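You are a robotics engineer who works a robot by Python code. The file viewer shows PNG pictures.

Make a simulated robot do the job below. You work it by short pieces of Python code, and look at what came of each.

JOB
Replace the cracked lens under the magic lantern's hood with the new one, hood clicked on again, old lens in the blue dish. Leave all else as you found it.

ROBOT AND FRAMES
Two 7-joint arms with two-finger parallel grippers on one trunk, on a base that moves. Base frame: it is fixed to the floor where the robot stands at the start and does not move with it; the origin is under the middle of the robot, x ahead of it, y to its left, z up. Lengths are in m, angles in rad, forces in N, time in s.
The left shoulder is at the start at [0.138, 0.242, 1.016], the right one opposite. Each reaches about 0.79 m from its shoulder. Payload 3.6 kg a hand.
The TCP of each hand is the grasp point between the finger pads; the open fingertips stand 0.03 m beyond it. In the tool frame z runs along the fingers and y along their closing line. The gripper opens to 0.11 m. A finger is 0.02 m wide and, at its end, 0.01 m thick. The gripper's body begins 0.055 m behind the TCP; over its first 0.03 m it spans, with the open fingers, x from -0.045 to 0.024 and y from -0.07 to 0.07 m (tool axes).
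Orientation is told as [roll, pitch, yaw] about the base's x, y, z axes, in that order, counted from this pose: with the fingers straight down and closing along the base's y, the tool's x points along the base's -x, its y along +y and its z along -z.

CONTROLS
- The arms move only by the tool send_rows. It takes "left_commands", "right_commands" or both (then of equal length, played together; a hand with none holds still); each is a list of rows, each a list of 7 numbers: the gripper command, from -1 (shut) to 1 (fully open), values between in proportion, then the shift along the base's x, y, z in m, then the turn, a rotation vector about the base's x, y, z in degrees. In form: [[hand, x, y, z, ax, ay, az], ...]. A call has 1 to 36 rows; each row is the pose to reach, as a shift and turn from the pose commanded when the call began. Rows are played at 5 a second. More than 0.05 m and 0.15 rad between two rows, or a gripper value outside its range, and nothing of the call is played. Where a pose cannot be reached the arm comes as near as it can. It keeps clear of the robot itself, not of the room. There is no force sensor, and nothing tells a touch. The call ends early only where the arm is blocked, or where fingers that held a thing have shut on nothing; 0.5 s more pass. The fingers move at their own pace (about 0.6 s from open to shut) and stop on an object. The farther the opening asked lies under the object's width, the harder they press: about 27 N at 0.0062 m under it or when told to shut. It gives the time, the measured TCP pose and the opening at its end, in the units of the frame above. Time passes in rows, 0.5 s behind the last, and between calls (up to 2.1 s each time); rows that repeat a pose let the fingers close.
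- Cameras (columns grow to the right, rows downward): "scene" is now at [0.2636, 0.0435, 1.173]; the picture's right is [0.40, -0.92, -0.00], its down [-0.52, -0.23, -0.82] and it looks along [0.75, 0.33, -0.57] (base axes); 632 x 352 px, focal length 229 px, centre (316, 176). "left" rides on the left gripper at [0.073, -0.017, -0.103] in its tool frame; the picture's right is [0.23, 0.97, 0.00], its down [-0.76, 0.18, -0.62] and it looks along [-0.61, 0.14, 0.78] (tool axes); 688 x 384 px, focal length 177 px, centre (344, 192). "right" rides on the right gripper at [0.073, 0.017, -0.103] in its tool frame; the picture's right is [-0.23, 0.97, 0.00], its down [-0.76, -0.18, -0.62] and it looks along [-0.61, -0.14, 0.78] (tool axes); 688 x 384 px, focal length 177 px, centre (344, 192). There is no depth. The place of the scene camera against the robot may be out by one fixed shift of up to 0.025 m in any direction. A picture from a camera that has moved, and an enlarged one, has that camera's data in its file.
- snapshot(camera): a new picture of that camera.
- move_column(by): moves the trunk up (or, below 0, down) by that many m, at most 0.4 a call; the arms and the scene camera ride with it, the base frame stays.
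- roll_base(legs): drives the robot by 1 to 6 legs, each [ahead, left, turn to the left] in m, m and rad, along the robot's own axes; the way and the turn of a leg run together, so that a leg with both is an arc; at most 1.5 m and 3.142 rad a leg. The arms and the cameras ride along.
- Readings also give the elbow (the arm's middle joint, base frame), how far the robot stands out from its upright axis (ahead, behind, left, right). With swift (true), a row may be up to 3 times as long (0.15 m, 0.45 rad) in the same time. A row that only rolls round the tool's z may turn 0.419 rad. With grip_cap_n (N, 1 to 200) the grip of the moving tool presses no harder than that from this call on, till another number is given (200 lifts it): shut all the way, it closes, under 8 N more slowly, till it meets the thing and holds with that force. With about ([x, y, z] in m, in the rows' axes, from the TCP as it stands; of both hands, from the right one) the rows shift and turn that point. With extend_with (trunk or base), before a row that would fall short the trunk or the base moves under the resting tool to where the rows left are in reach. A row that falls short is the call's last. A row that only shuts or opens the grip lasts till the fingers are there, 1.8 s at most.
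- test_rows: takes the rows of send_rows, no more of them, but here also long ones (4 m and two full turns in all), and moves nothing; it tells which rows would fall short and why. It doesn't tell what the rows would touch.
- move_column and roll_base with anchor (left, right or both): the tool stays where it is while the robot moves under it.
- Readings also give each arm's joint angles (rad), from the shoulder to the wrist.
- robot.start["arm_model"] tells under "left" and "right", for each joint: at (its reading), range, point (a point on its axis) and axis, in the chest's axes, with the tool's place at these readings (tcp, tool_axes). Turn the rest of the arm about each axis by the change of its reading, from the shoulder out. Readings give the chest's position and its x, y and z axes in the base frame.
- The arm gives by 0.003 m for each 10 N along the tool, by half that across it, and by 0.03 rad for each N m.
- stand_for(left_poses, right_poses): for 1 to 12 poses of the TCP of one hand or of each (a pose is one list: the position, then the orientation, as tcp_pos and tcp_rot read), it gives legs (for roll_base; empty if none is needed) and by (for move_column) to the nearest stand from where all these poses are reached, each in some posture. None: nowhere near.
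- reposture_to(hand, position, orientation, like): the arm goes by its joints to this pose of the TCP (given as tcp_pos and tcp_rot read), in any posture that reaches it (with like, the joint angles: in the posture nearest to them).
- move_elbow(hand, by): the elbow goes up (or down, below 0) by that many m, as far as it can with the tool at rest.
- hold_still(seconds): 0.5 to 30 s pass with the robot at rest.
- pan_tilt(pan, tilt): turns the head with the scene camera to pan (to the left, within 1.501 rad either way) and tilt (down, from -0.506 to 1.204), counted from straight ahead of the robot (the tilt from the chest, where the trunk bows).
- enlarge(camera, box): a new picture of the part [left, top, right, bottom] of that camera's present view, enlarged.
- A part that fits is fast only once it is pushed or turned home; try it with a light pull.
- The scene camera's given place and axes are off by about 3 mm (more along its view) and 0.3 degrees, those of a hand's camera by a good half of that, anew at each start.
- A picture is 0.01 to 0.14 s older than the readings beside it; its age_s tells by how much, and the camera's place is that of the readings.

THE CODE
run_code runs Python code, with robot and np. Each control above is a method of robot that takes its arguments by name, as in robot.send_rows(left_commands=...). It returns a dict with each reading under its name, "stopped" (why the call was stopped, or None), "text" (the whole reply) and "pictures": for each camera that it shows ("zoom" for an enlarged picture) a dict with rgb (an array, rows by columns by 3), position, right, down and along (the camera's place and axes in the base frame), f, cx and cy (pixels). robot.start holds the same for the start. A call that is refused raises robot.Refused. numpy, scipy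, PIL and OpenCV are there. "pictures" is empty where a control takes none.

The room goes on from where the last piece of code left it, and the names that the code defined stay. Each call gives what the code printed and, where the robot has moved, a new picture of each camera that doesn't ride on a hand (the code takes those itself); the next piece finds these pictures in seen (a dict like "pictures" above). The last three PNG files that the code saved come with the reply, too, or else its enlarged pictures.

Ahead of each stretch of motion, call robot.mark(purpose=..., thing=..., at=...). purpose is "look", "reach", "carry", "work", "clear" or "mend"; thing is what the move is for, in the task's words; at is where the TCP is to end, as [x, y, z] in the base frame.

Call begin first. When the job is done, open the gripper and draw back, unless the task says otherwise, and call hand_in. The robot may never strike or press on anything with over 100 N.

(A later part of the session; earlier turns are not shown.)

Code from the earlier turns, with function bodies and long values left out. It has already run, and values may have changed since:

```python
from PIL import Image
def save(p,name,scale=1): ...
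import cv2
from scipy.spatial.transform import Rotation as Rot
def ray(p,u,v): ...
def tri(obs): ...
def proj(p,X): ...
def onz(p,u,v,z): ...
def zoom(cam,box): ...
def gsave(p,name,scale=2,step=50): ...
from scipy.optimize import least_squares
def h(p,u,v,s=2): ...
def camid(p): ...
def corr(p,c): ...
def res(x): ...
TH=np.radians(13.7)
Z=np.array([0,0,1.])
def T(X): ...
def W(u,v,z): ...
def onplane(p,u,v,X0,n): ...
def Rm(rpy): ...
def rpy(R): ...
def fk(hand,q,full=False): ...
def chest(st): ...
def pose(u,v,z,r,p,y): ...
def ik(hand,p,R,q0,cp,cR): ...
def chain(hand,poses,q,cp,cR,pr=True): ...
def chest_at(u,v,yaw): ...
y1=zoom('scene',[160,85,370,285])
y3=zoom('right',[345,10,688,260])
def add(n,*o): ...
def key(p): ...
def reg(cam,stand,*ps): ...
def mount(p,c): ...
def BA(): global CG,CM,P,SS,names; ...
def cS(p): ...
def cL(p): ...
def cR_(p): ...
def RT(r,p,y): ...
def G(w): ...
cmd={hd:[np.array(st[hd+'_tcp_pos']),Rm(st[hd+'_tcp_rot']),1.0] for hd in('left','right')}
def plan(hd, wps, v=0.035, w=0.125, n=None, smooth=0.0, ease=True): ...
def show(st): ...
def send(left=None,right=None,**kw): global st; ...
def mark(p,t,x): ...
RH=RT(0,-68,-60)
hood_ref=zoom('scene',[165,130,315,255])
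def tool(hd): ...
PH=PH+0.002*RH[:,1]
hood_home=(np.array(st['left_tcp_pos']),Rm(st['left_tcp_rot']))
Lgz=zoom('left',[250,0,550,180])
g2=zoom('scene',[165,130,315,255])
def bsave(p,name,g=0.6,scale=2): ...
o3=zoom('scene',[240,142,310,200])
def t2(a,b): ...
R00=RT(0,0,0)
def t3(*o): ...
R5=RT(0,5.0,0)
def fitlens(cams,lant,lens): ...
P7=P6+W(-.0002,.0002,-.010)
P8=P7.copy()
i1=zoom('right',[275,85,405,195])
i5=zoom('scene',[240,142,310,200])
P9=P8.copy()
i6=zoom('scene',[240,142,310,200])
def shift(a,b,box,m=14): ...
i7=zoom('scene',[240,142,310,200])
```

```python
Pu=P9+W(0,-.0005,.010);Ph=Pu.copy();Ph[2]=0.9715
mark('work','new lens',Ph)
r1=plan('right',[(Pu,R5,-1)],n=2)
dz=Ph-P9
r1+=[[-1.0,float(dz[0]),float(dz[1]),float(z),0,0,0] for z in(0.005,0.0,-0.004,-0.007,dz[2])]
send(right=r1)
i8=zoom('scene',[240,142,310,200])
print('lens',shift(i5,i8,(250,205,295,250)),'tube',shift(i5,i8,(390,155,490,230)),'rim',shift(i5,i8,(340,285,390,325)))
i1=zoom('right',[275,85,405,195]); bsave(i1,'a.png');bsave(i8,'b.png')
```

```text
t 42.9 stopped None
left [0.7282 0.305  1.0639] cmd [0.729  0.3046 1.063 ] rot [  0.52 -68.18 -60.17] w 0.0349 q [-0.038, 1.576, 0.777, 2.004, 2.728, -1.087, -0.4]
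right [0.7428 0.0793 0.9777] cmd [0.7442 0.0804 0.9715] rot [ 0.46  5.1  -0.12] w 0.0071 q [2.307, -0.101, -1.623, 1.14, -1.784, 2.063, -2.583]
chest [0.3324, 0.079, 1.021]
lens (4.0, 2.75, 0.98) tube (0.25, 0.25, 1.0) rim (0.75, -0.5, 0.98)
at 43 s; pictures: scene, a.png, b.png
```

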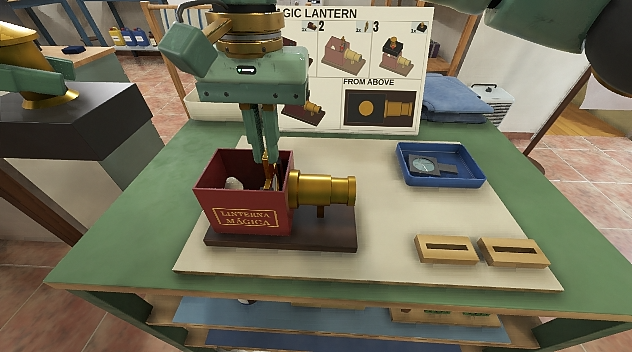

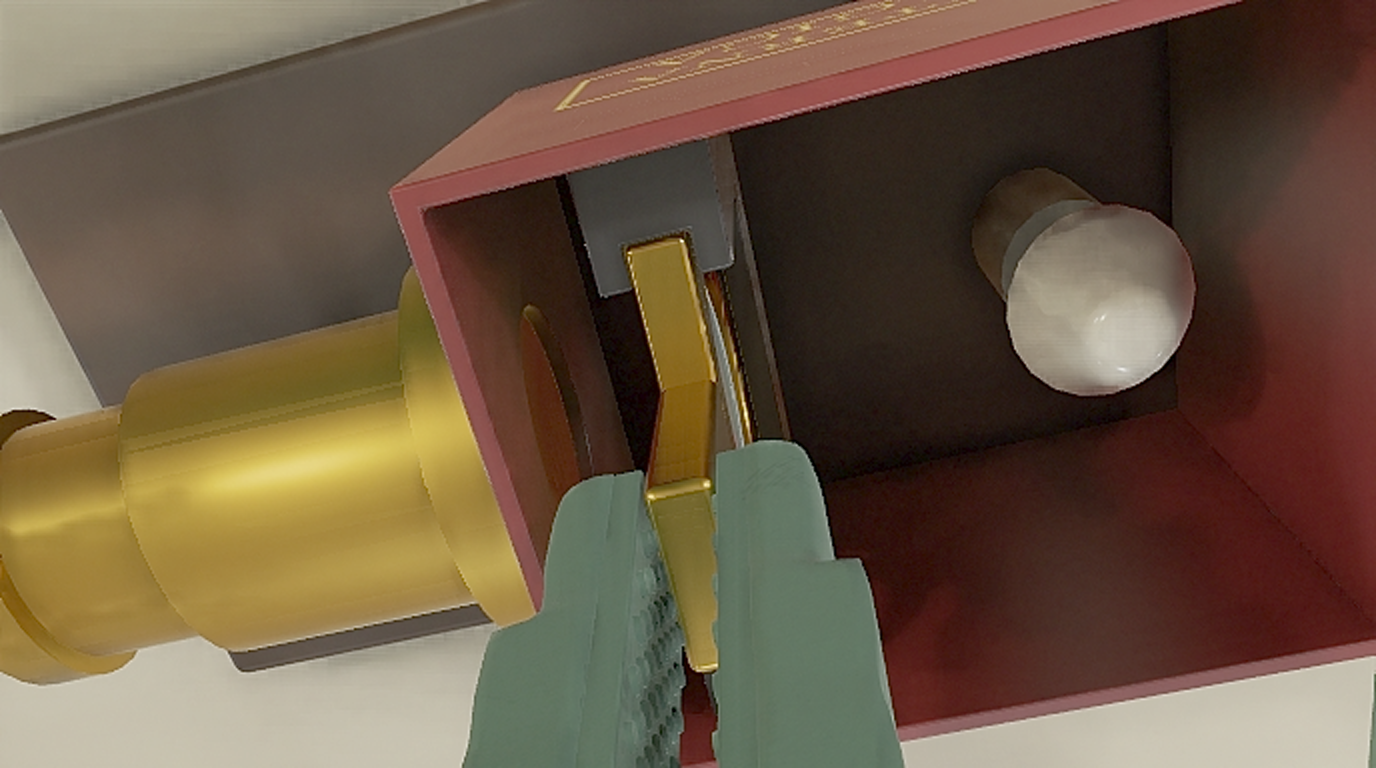

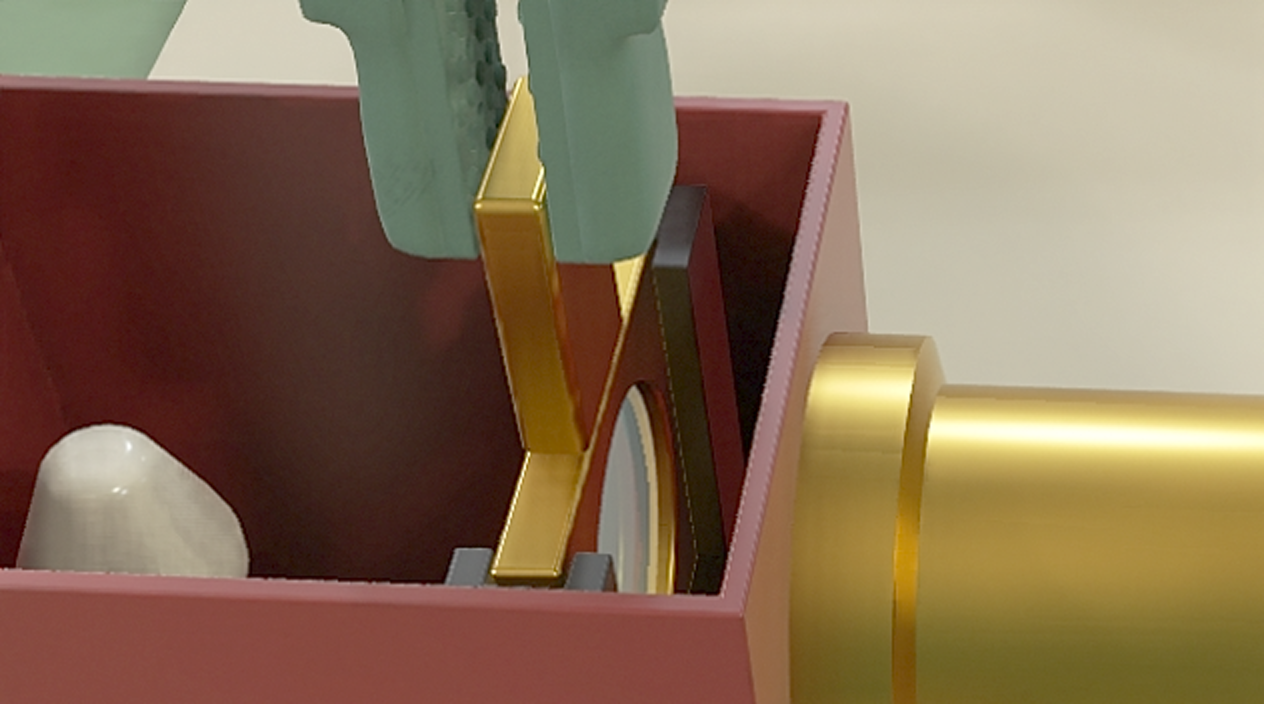

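```python
Pq=Ph.copy();Pq[2]=0.9797
send(right=plan('right',[(Pq,R5,-1)],n=3))
i9=zoom('scene',[240,142,310,200])
print('lens',shift(i8,i9,(250,205,295,250)),'tube',shift(i8,i9,(390,155,490,230)),'rim',shift(i8,i9,(340,285,390,325)))
bsave(i9,'b.png')
```

```text
t 43.9 stopped None
left [0.7287 0.3053 1.064 ] cmd [0.729  0.3046 1.063 ] rot [  0.4  -68.18 -60.17] w 0.0349 q [-0.037, 1.576, 0.778, 2.004, 2.728, -1.089, -0.396]
right [0.7423 0.0823 0.9798] cmd [0.7442 0.0804 0.9797] rot [ 0.11  5.1  -0.18] w 0.0071 q [2.313, -0.105, -1.625, 1.134, -1.78, 2.068, -2.587]
chest [0.3331, 0.0794, 1.0206]
lens (-4.0, -3.5, 0.99) tube (0.0, -0.5, 1.0) rim (-0.5, 0.25, 0.98)
at 44 s; pictures: scene, b.png
```

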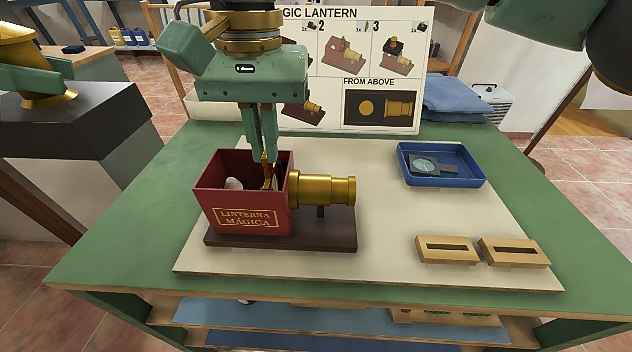

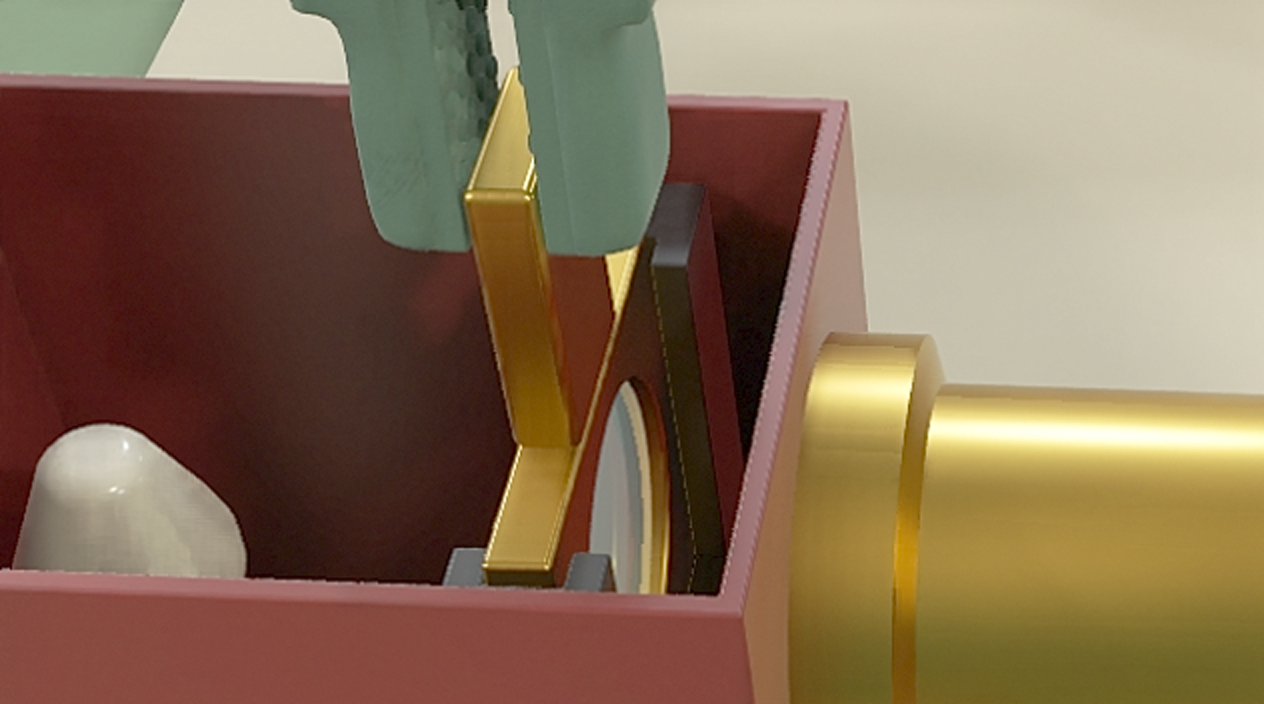

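```python
Pu=Pq+W(0,-.0009,.011);Ph=Pu.copy();Ph[2]=0.9715
mark('work','new lens',Ph)
r1=plan('right',[(Pu,R5,-1)],n=2)
dz=Ph-Pq
r1+=[[-1.0,float(dz[0]),float(dz[1]),float(z),0,0,0] for z in(0.006,0.001,-0.003,-0.006,dz[2])]
send(right=r1)
i10=zoom('scene',[240,142,310,200])
print('lens',shift(i8,i10,(250,205,295,250)),'tab',shift(i8,i10,(236,90,275,125)),'tube',shift(i8,i10,(390,155,490,230)),'rim',shift(i8,i10,(340,285,390,325)))
h10=zoom('right',[275,85,405,195]); bsave(h10,'a.png');bsave(i10,'b.png')
print('rail in hand cam',shift(i1,h10,(280,80,375,112)))
```

```text
t 45.5 stopped None
left [0.7282 0.3052 1.064 ] cmd [0.729  0.3046 1.063 ] rot [  0.52 -68.18 -60.17] w 0.0349 q [-0.038, 1.576, 0.777, 2.004, 2.728, -1.087, -0.398]
right [0.7436 0.0796 0.9788] cmd [0.7442 0.0795 0.9715] rot [ 0.29  5.04 -0.12] w 0.0071 q [2.309, -0.099, -1.627, 1.141, -1.778, 2.059, -2.581]
chest [0.3324, 0.0791, 1.021]
lens (1.0, 1.0, 0.98) tab (2.5, -0.25, 0.98) tube (0.0, 0.25, 1.0) rim (0.0, 0.25, 0.99)
rail in hand cam (1.0, -1.25, 0.95)
at 46 s; pictures: scene, a.png, b.png
```

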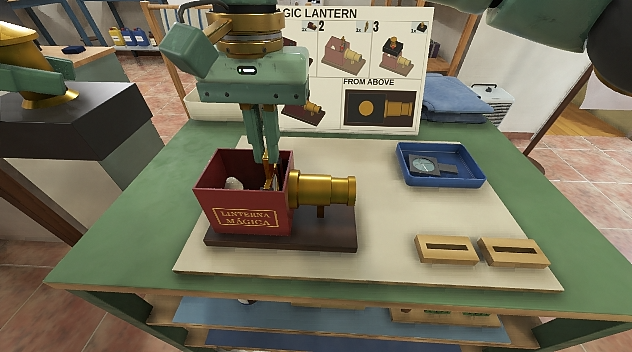

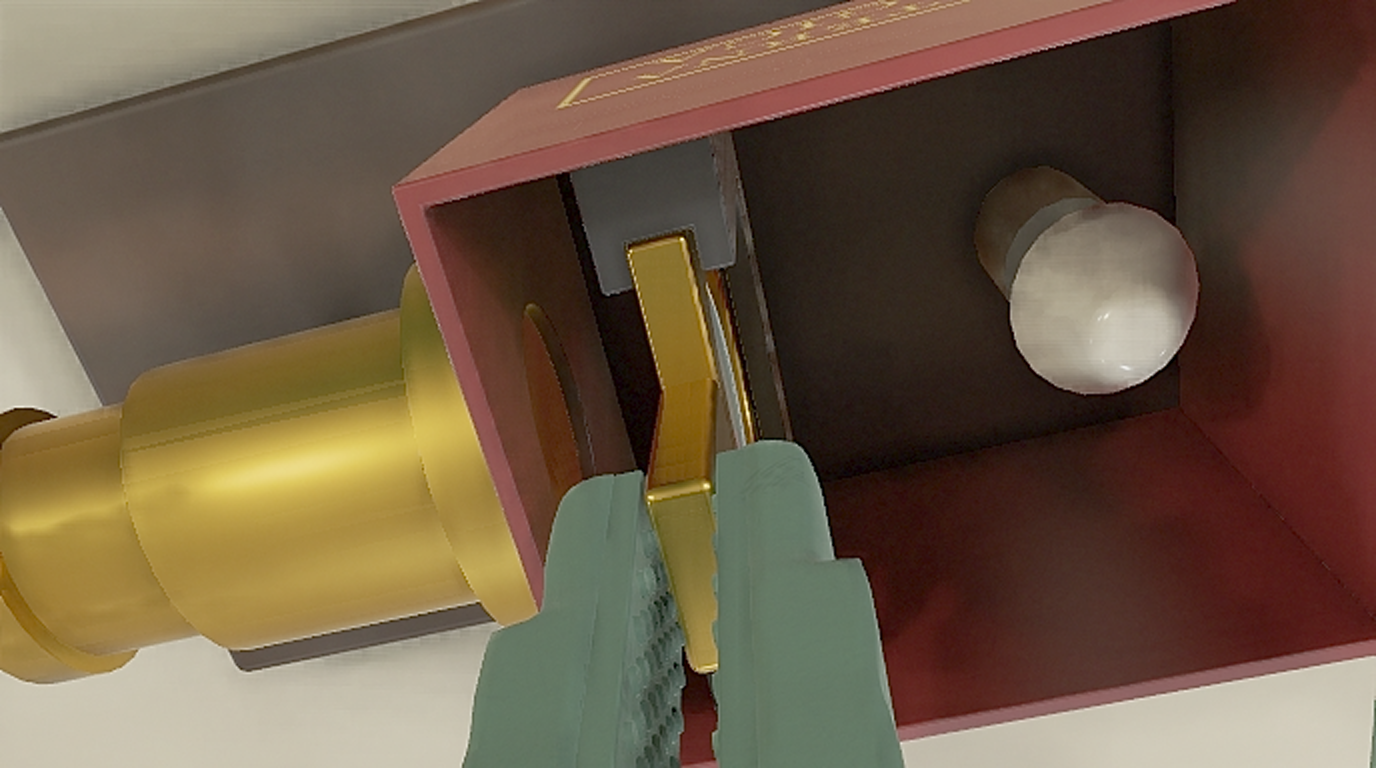

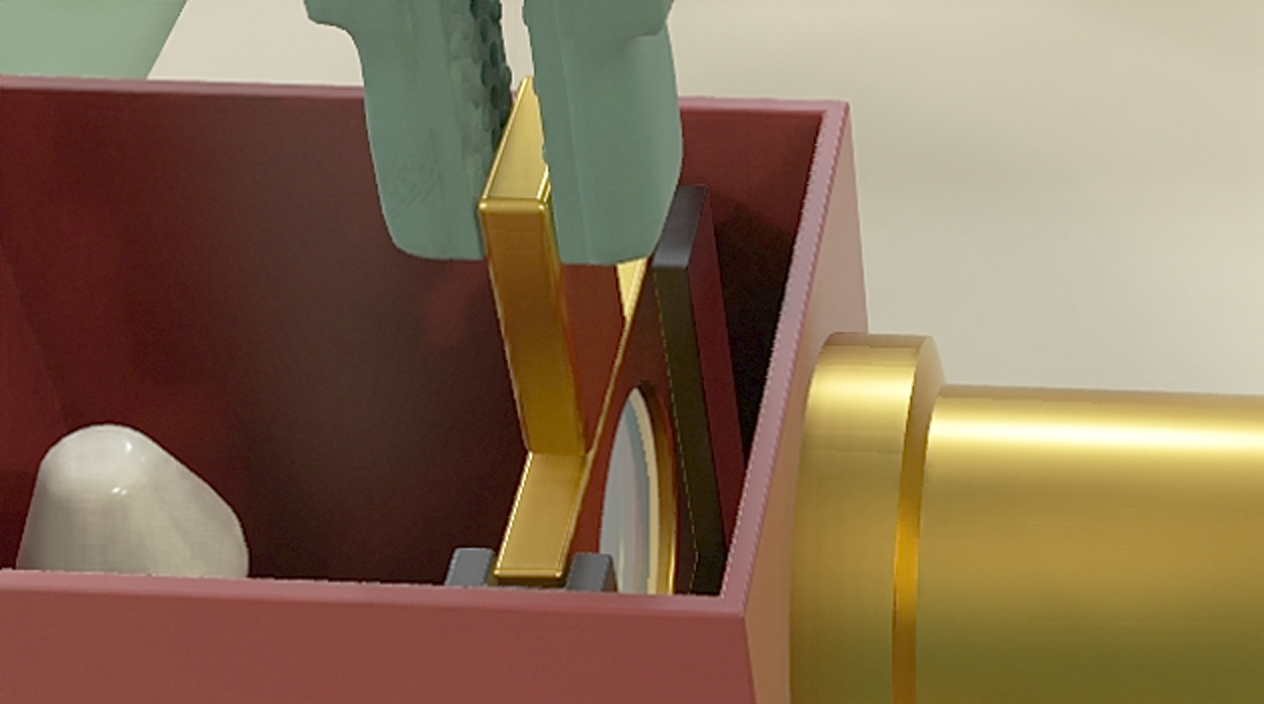

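```python
send(right=[[-1.0,0,0,z,0,0,0] for z in(0.003,0.0055,0.007,0.0076)])
i11=zoom('scene',[240,142,310,200])
print('lens',shift(i8,i11,(250,205,295,250)),'tab',shift(i8,i11,(236,90,275,125)),'tube',shift(i8,i11,(390,155,490,230)),'rim',shift(i8,i11,(340,285,390,325)))
h11=zoom('right',[275,85,405,195]); bsave(i11,'b.png')
print('rail in hand cam',shift(i1,h11,(280,80,375,112)))
```

```text
t 46.7 stopped None
left [0.7287 0.3053 1.064 ] cmd [0.729  0.3046 1.063 ] rot [  0.4  -68.18 -60.17] w 0.0349 q [-0.037, 1.576, 0.778, 2.004, 2.728, -1.089, -0.396]
right [0.743  0.0791 0.9797] cmd [0.7442 0.0795 0.9791] rot [ 0.06  5.1  -0.06] w 0.0071 q [2.314, -0.099, -1.628, 1.141, -1.777, 2.063, -2.583]
chest [0.3331, 0.0794, 1.0206]
lens (0.0, -2.5, 0.99) tab (1.0, -4.0, 0.98) tube (0.0, 0.0, 1.0) rim (-0.25, 0.5, 0.98)
rail in hand cam (1.25, -2.0, 0.96)
at 47 s; pictures: scene, b.png
```

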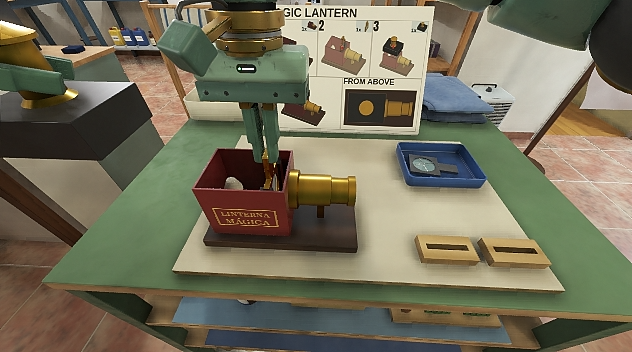

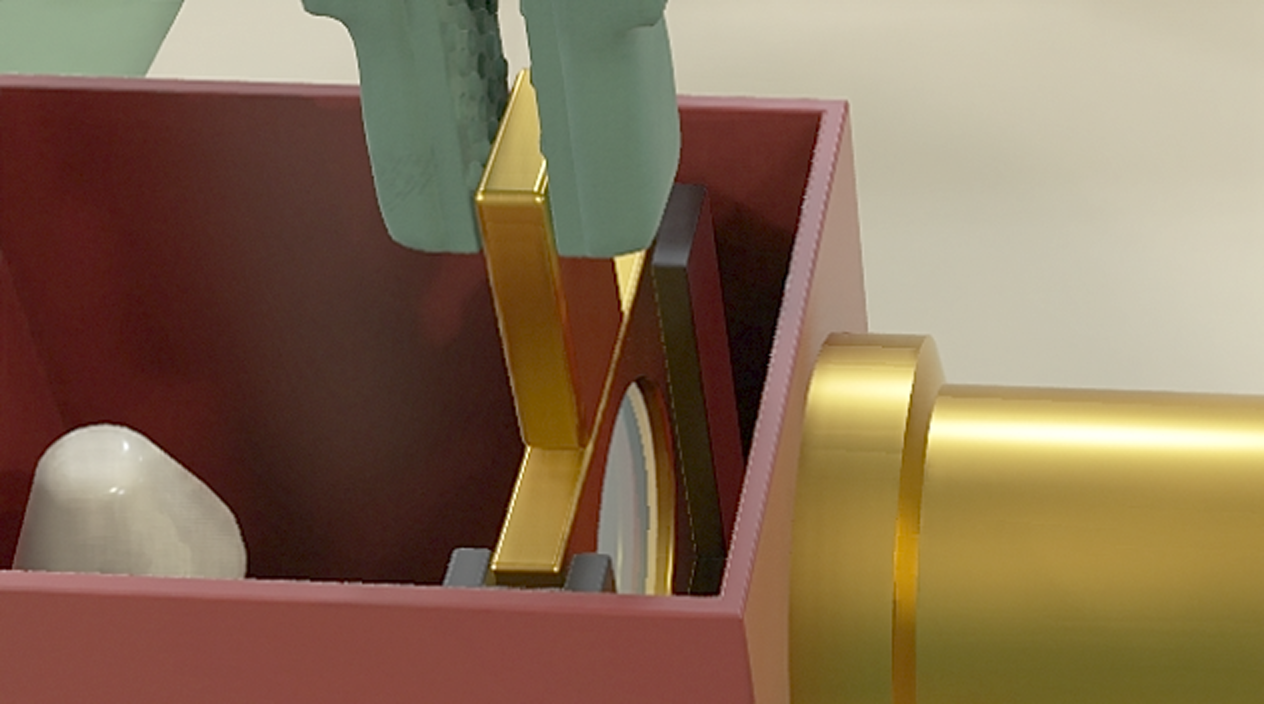

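```python
mark('work','new lens',cmd['right'][0]-0.005*Z)
send(right=[[-1.0,0,0,-0.003,0,0,0],[-1.0,0,0,-0.005,0,0,0],[G(.03),0,0,-0.005,0,0,0]])
i12=zoom('scene',[240,142,310,200])
print('lens',shift(i8,i12,(250,205,295,250)),'tube',shift(i8,i12,(390,155,490,230)),'old tube',shift(i8,o3,(390,155,490,230)))
bsave({'rgb':np.hstack([o3['rgb'][20:330,200:400],i12['rgb'][20:330,200:400]])},'a.png',scale=3)
h12=zoom('right',[275,85,405,195]); bsave(h12,'b.png')
```

```text
t 47.6 stopped None
left [0.7286 0.3052 1.0639] cmd [0.729  0.3046 1.063 ] rot [  0.4  -68.18 -60.17] w 0.0349 q [-0.037, 1.576, 0.778, 2.004, 2.728, -1.089, -0.398]
right [0.7427 0.0795 0.9748] cmd [0.7442 0.0795 0.9741] rot [-0.23  5.04 -0.18] w 0.03 q [2.309, -0.101, -1.634, 1.15, -1.778, 2.059, -2.574]
chest [0.333, 0.0793, 1.0207]
lens (-0.75, 0.75, 0.97) tube (0.0, 0.0, 1.0) old tube (1.0, 0.75, 0.99)
at 48 s; pictures: scene, a.png, b.png
```

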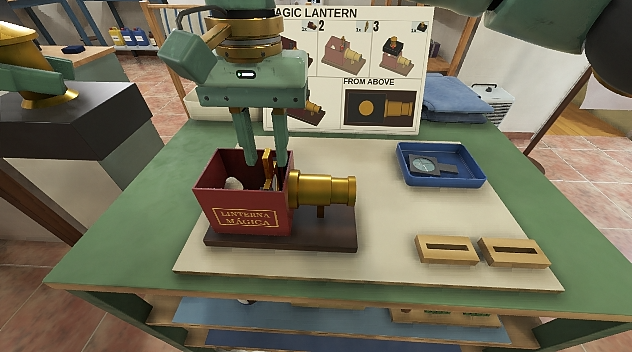

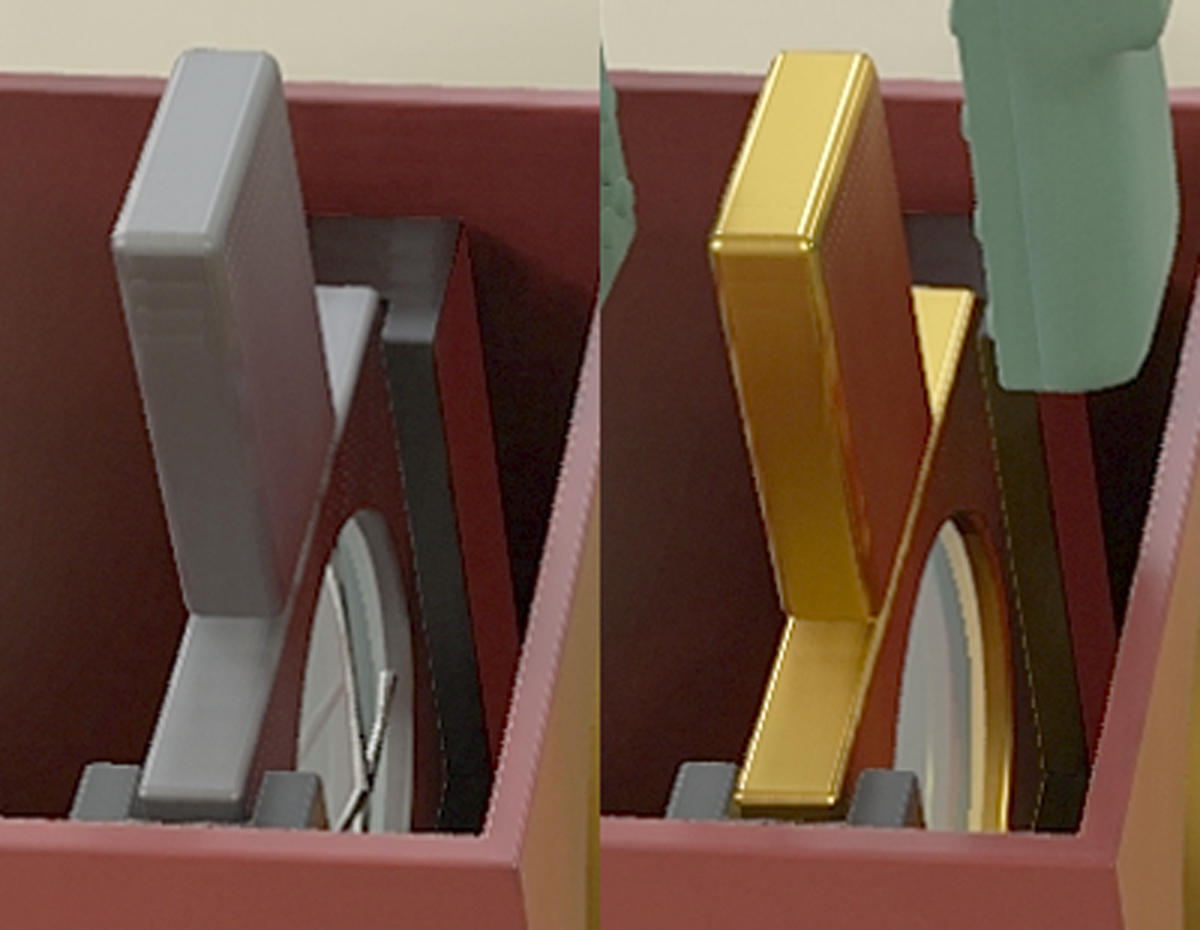

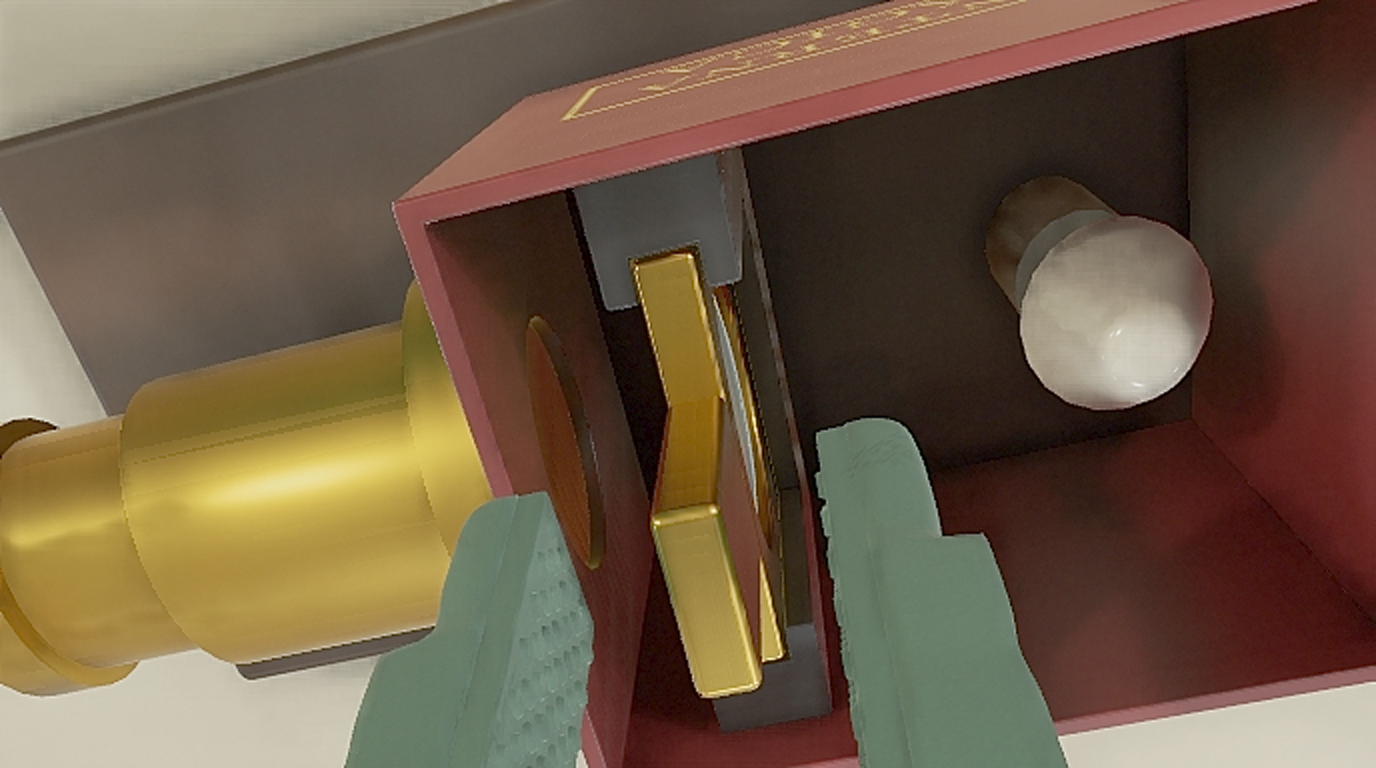

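```python
lz=zoom('left',[250,0,550,180])
sh=[shift(Lgz,lz,b) for b in[(225,285,290,330),(270,40,320,200)]];print(sh)
Image.fromarray(np.vstack([Lgz['rgb'],lz['rgb']])).save('c.png')
if abs(sh[0][0])<4 and abs(sh[0][1])<4:
    PR=W(.677,-.10,1.01)
    rr=plan('right',[(cmd['right'][0]+0.045*Z,R5,G(.035),0.022),(PR,R00,1.0)],smooth=0.7)
    PHv=PH+W(0,0,0.013)
    rl=[[-1.0,0,0,0,0,0,0]]*3+plan('left',[(PH+0.068*Z,RH,-1),(PHv,RH,-1,0.013)],smooth=0.9)
    m=max(len(rr),len(rl));rr+=[rr[-1]]*(m-len(rr))
    t=robot.test_rows(left_commands=rl,right_commands=rr)['text'];print(t)
    if t.startswith('every'):
        mark('carry',"magic lantern's hood",PHv)
        send(left=rl,right=rr)
k1=zoom('scene',[165,130,315,255]); bsave(k1,'a.png')
k2=zoom('right',[420,60,688,260]); bsave(k2,'b.png')
```

```text
[(-0.5, -1.75, 0.92), (-1.75, 2.75, 0.89)]
every row is in reach
t 50.8 stopped None
left [0.7442 0.1148 1.0117] cmd [0.744  0.1146 1.011 ] rot [  0.52 -68.18 -60.22] w 0.0349 q [-0.255, 2.164, 0.679, 2.285, 2.353, -0.087, -0.377]
right [ 0.6751 -0.0996  1.0104] cmd [ 0.677 -0.1    1.01 ] rot [ 0.06 -0.06 -0.06] w 0.11 q [2.407, 0.532, -1.532, 1.916, -1.775, 2.086, -2.426]
chest [0.3329, 0.0791, 1.0212]
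at 51 s; pictures: scene, c.png, a.png, b.png
```

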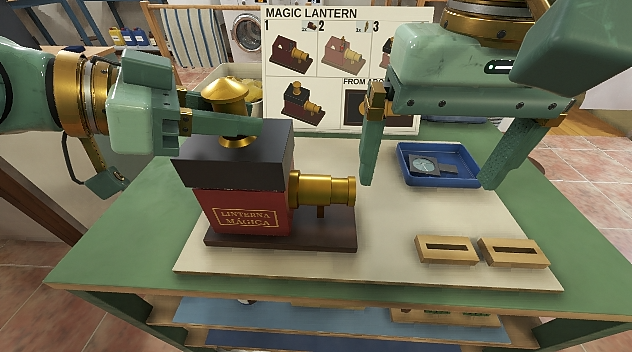

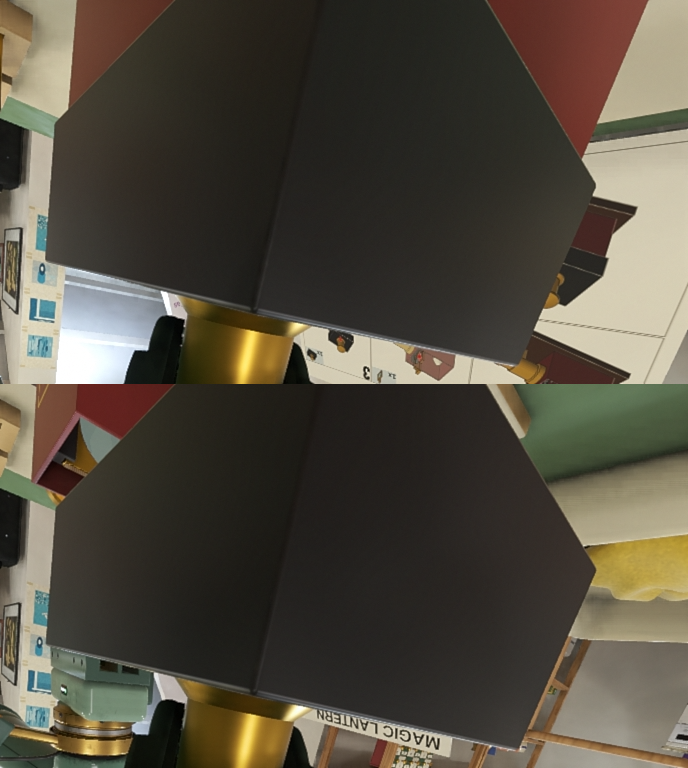

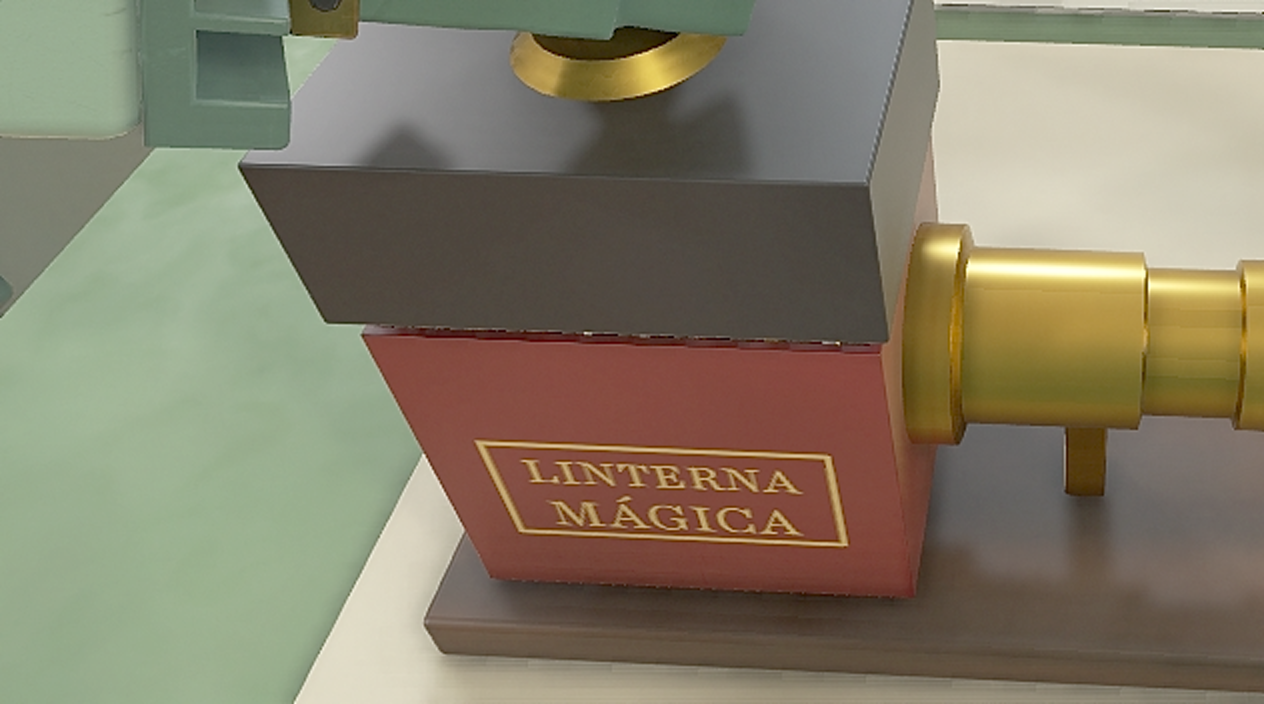

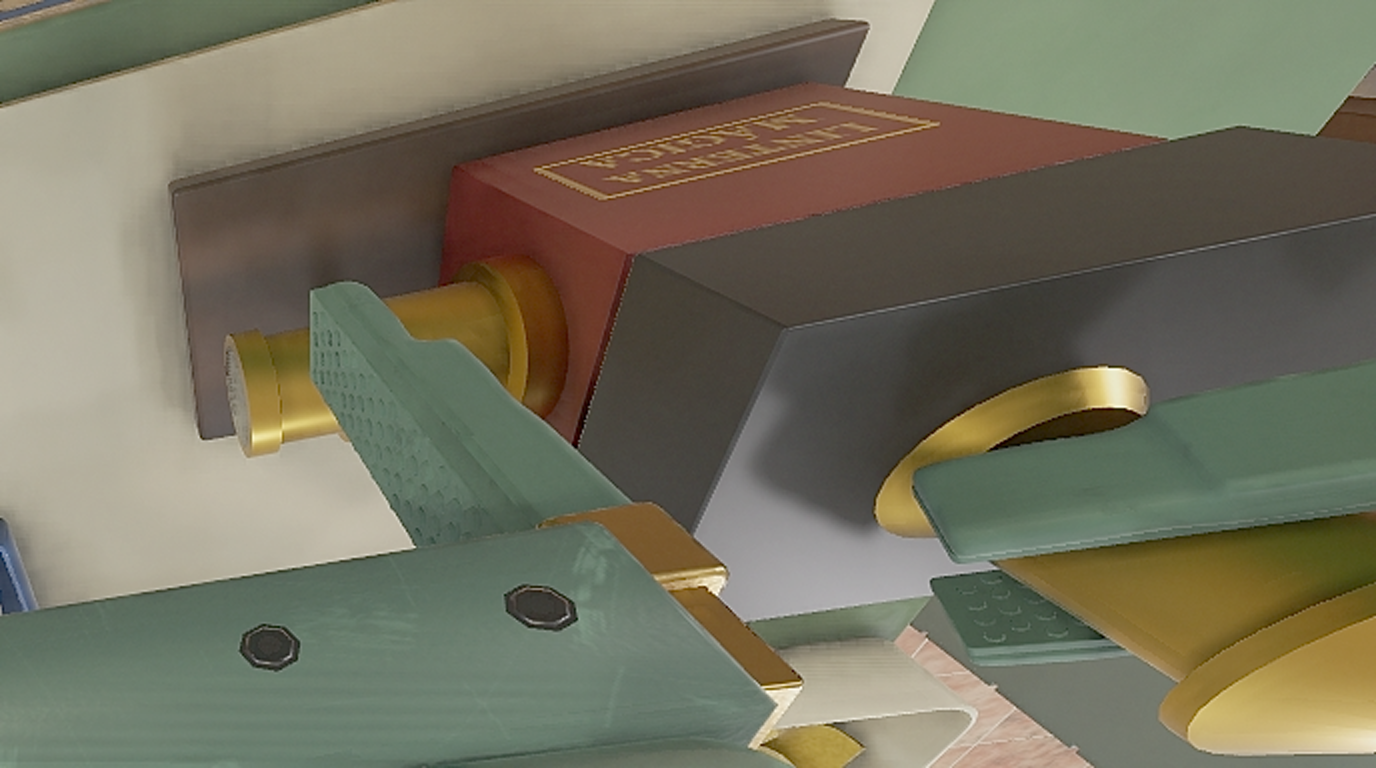

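```python
s,c=cS(k1),cR_(k2)
lant=[((-.045,.06,0),[(0,361,333)]),((-.045,-.06,0),[(0,882,352)]),
((-.045,.0442,-.0369),[(0,476,441),(1,939,124)]),((-.045,-.0442,-.0369),[(0,831,456),(1,606,198)]),
((-.045,-.0442,-.0740),[(0,846,545),(1,535,171)]),((-.045,.0442,-.0740),[(0,521,531),(1,824,102)])]
hood=[((-.0477,.063,0),[(0,238,162)]),((-.0477,-.063,0),[(0,867,183),(1,783,329)]),
((-.0477,.063,-1),[(0,327,322),(1,1240,126)]),((-.0477,-.063,-1),[(0,888,342),(1,634,255)])]
x=fitlens([s,c],lant,hood)
print('vs lift-off picture: hood FR',shift(g2,k1,(415,80,455,120)),'FL',shift(g2,k1,(150,150,178,172)),'label',shift(g2,k1,(235,215,430,280)))
lz=zoom('left',[250,0,550,180]);Image.fromarray(np.vstack([Lgz['rgb'],lz['rgb']])).save('c.png')
print(T(hood_home[0]),np.degrees(Rot.from_matrix(tool('left')[1]@hood_home[1].T).as_rotvec()))
bsave(hood_ref,'a.png')
```

```text
lantern [0.7426 0.1136 0.9302] -0.1269877648815482 lens top [0.0004 0.0009 0.0526] rot [ 0.6013 -0.615   0.5874] H 0.045953256239880065 bottom [0.0009 0.0013 0.0066]
[-1.   1.4 -0.6  1.9  0.7 -0.3  0.5 -0.1  0.2 -0.7 -1.3  0.4  1.5 -1.2  0.6 -0.9 -0.7 -1.5  0.2  0.6  0.1 -0.   0.8  0.3  0.3  0.2 -0.4 -0.4 -0.4
 -0.4 -0.3  0.1  0.3  0.3 -0.3 -0.4 -0.4  0.3 -0.7 -0.1  0.3  0.4  0.4  0.1 -0.1 -0. ]
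vs lift-off picture: hood FR (-0.25, -5.25, 0.99) FL (-2.5, -4.0, 1.0) label (0.25, 0.25, 0.96)
[0.7433 0.114  0.9984] [-0.0146  0.0155  0.1187]
at 51 s; pictures: c.png, a.png
```

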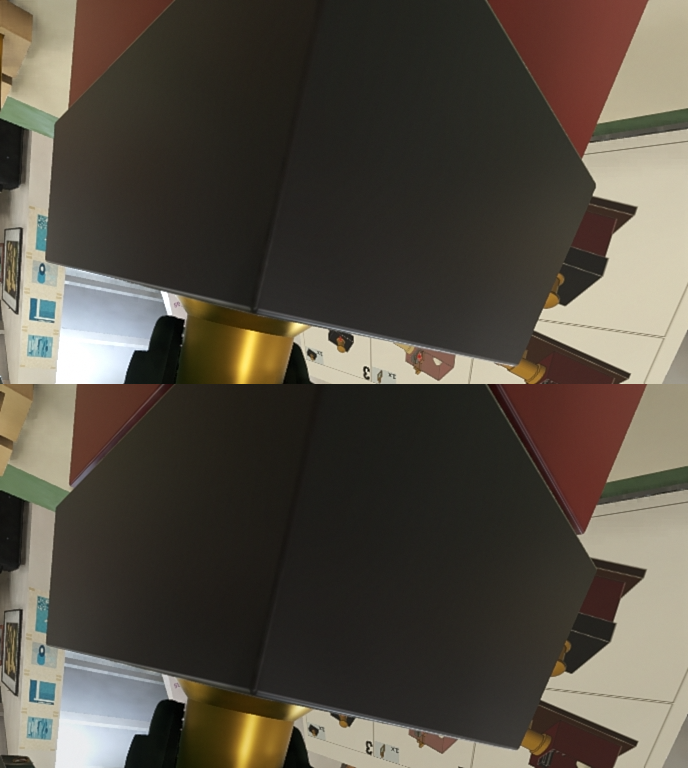

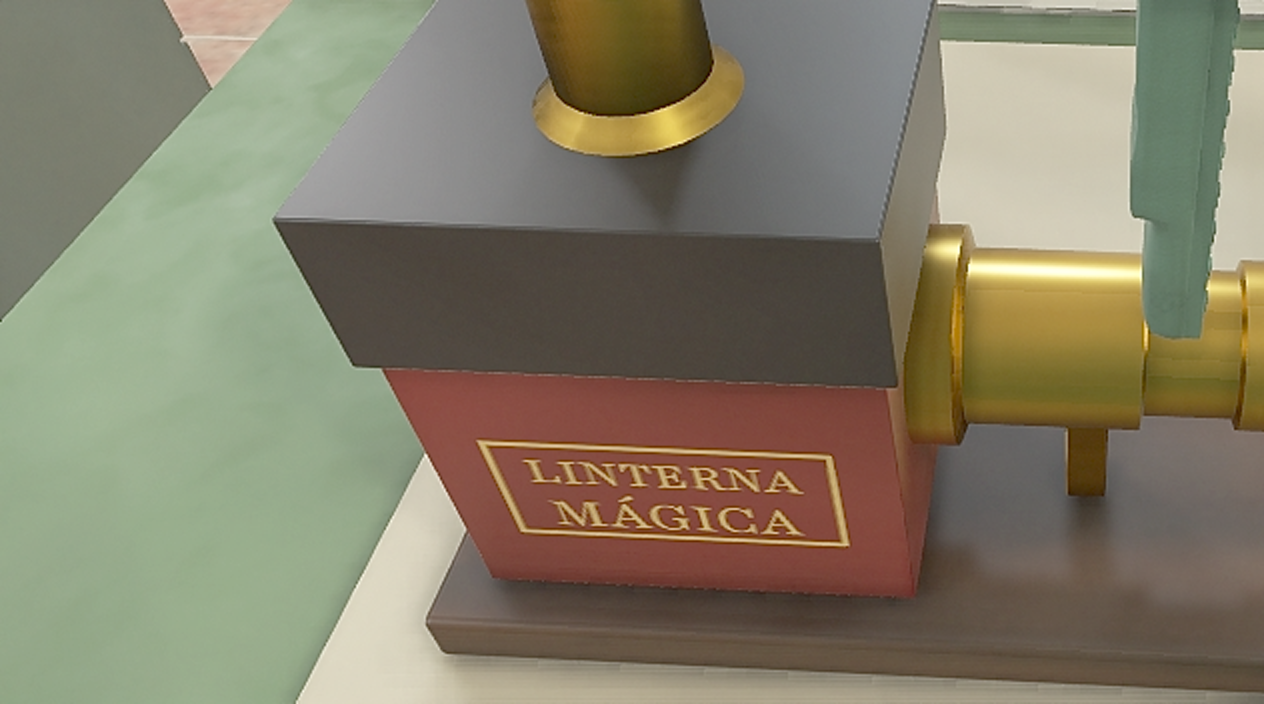

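```python
m1=zoom('left',[235,30,335,135]); bsave(m1,'a.png')
m2=zoom('left',[450,55,560,178]); bsave(m2,'b.png')
k3=zoom('scene',[265,112,320,200]); bsave(k3,'c.png')
```

```text
at 51 s; pictures: a.png, b.png, c.png
```

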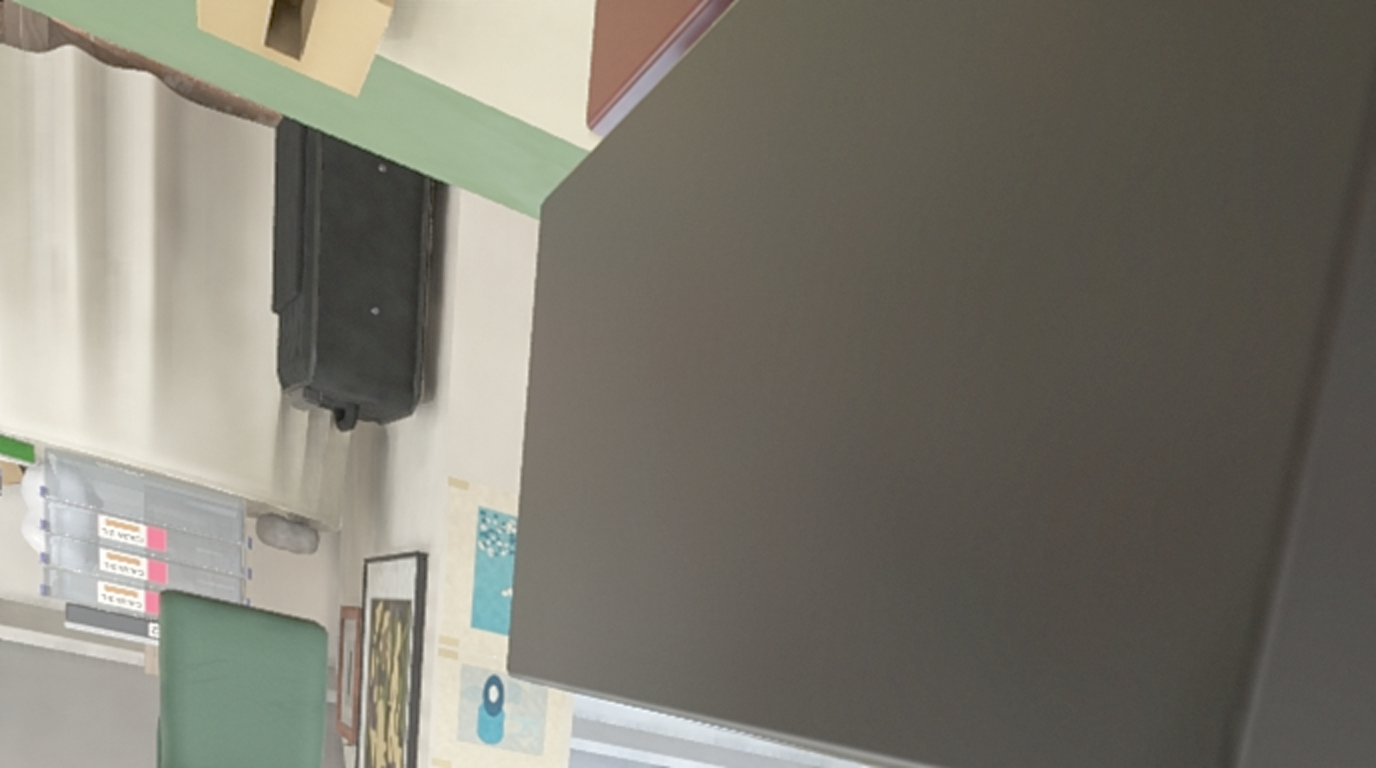

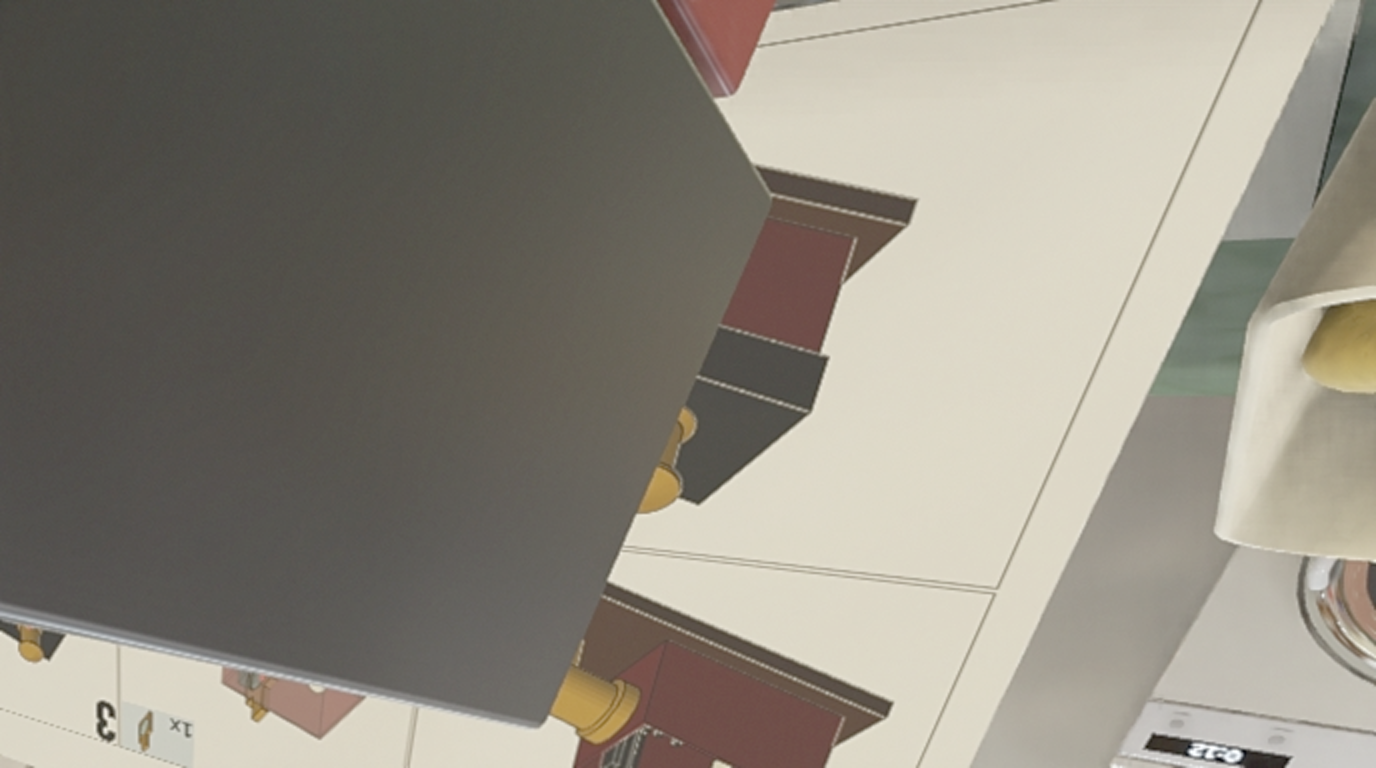

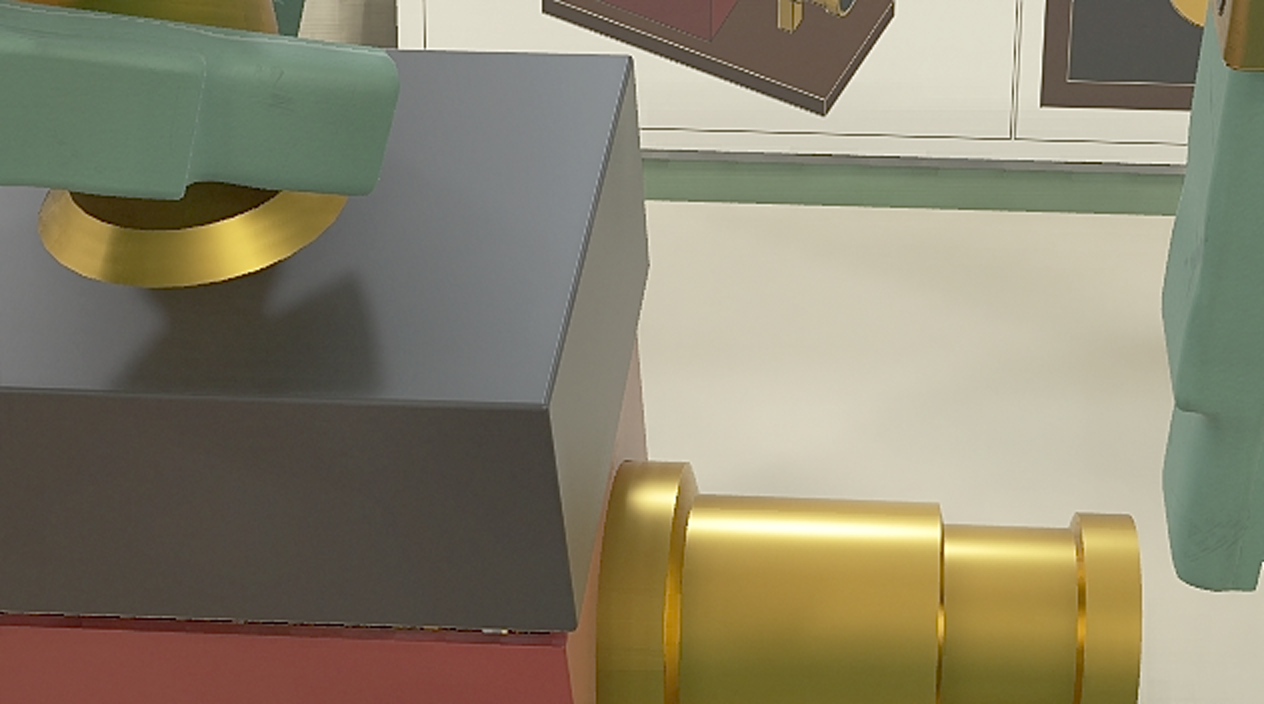

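```python
def fithood(sets):
    # sets: list of (state, camgroup, pic, [(name,u,v)])
    ng=1+max(s[1] for s in sets)
    def res(x):
        Lp=W(*x[:3]);LR=Rot.from_euler('z',TH+x[3]).as_matrix()
        a,b,H,z0,ra,rb,lw,l1,l2=x[10:19];r=[]
        for state,g,p,ob in sets:
            q=corr(p,x[19+6*g:25+6*g])
            for n,u,v in ob:
                if n[0]=='l':
                    X=[-ra,lw*(1 if n in('l1','l4') else -1),l1 if n in('l1','l2') else l2]
                else:
                    su=-1 if n[1]=='F' else 1;sv=1 if n[2]=='L' else -1
                    if n[0]=='r': X=[su*ra,sv*rb,0]
                    else:
                        X=np.array([su*a,sv*b,H if n[0]=='t' else 0])
                        X=X+[0,0,z0] if state==0 else x[4:7]+Rot.from_rotvec(x[7:10]).apply(X)
                Xw=Lp+LR@X;dep=(Xw-q['position'])@q['along']
                r+=list((proj(q,Xw)*2-[u+.5,v+.5])/np.hypot(1,2*q['f']*0.0002/dep))
        for g in range(ng): r+=list(x[19+6*g:22+6*g]/0.001)+list(x[22+6*g:25+6*g]/0.002)
        r+=[(ra-.045)/.0003,(rb-.06)/.0003,((a-ra)-(b-rb))/.0001]
        return np.array(r)
    f=least_squares(res,np.r_[.743,.114,.93,0,0,0,.006,0,0,0,.048,.063,.045,-.006,.045,.06,.044,-.037,-.074,np.zeros(6*ng)],x_scale=.001)
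    x=f.x;sd=np.sqrt(np.diag(np.linalg.inv(f.jac.T@f.jac)))
    print('lantern',x[:3],'hood bottom',x[4:7],'+-',sd[4:7],'rot',np.degrees(x[7:10]),'+-',np.degrees(sd[7:10]),'\ndims',x[10:19],'rms',np.sqrt(np.mean(f.fun**2)));return x
refsets=[(0,0,cS(hood_ref),[('tFL',273,218),('tFR',879,240),('bFL',353,366),('bFR',896,388),('l1',478,441),('l2',833,456),('l3',848,545),('l4',523,531)]),
(0,0,cS(y1),[('tBR',734,152),('tBL',436,143),('tFL',320,296),('tFR',699,308)]),
(0,1,cR_(y3),[('tFR',763,428),('tFL',1343,317),('bFR',677,369),('bFL',1123,275),('l1',955,279),('l2',684,336),('l3',643,311),('l4',876,259)])]
cur=[(1,2,cS(k1),[('tFL',238,162),('tFR',867,183),('bFL',327,322),('bFR',888,342),('rFL',361,333),('rFR',882,352),('l1',476,441),('l2',831,456),('l3',846,545),('l4',521,531)]),
(1,2,cS(k3),[('tBR',632,56),('tFR',547,406),('bFR',576,631),('bBR',649,262),('rFR',566,646)]),
(1,3,cR_(k2),[('tFR',783,329),('bFL',1240,126),('bFR',634,255),('l1',939,124),('l2',606,198),('l3',535,171),('l4',824,102)]),
(1,4,cL(m1),[('rFR',587,127),('bFR',540,205),('tFR',507,673)]),
(1,4,cL(m2),[('rBL',733,95),('bBL',773,197),('tBL',544,728)])]
x=fithood(refsets+cur)
```

```text
lantern [0.7438 0.1136 0.93  ] hood bottom [0.0006 0.0006 0.0068] +- [0.0002 0.0001 0.0002] rot [ 0.0138 -0.099   0.2341] +- [0.0972 0.1307 0.1196] 
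dims [ 0.0485  0.0633  0.0452 -0.0073  0.0452  0.0599  0.0443 -0.0375 -0.0748] rms 0.901041963916799
at 51 s; pictures: none, as the robot has not moved
```

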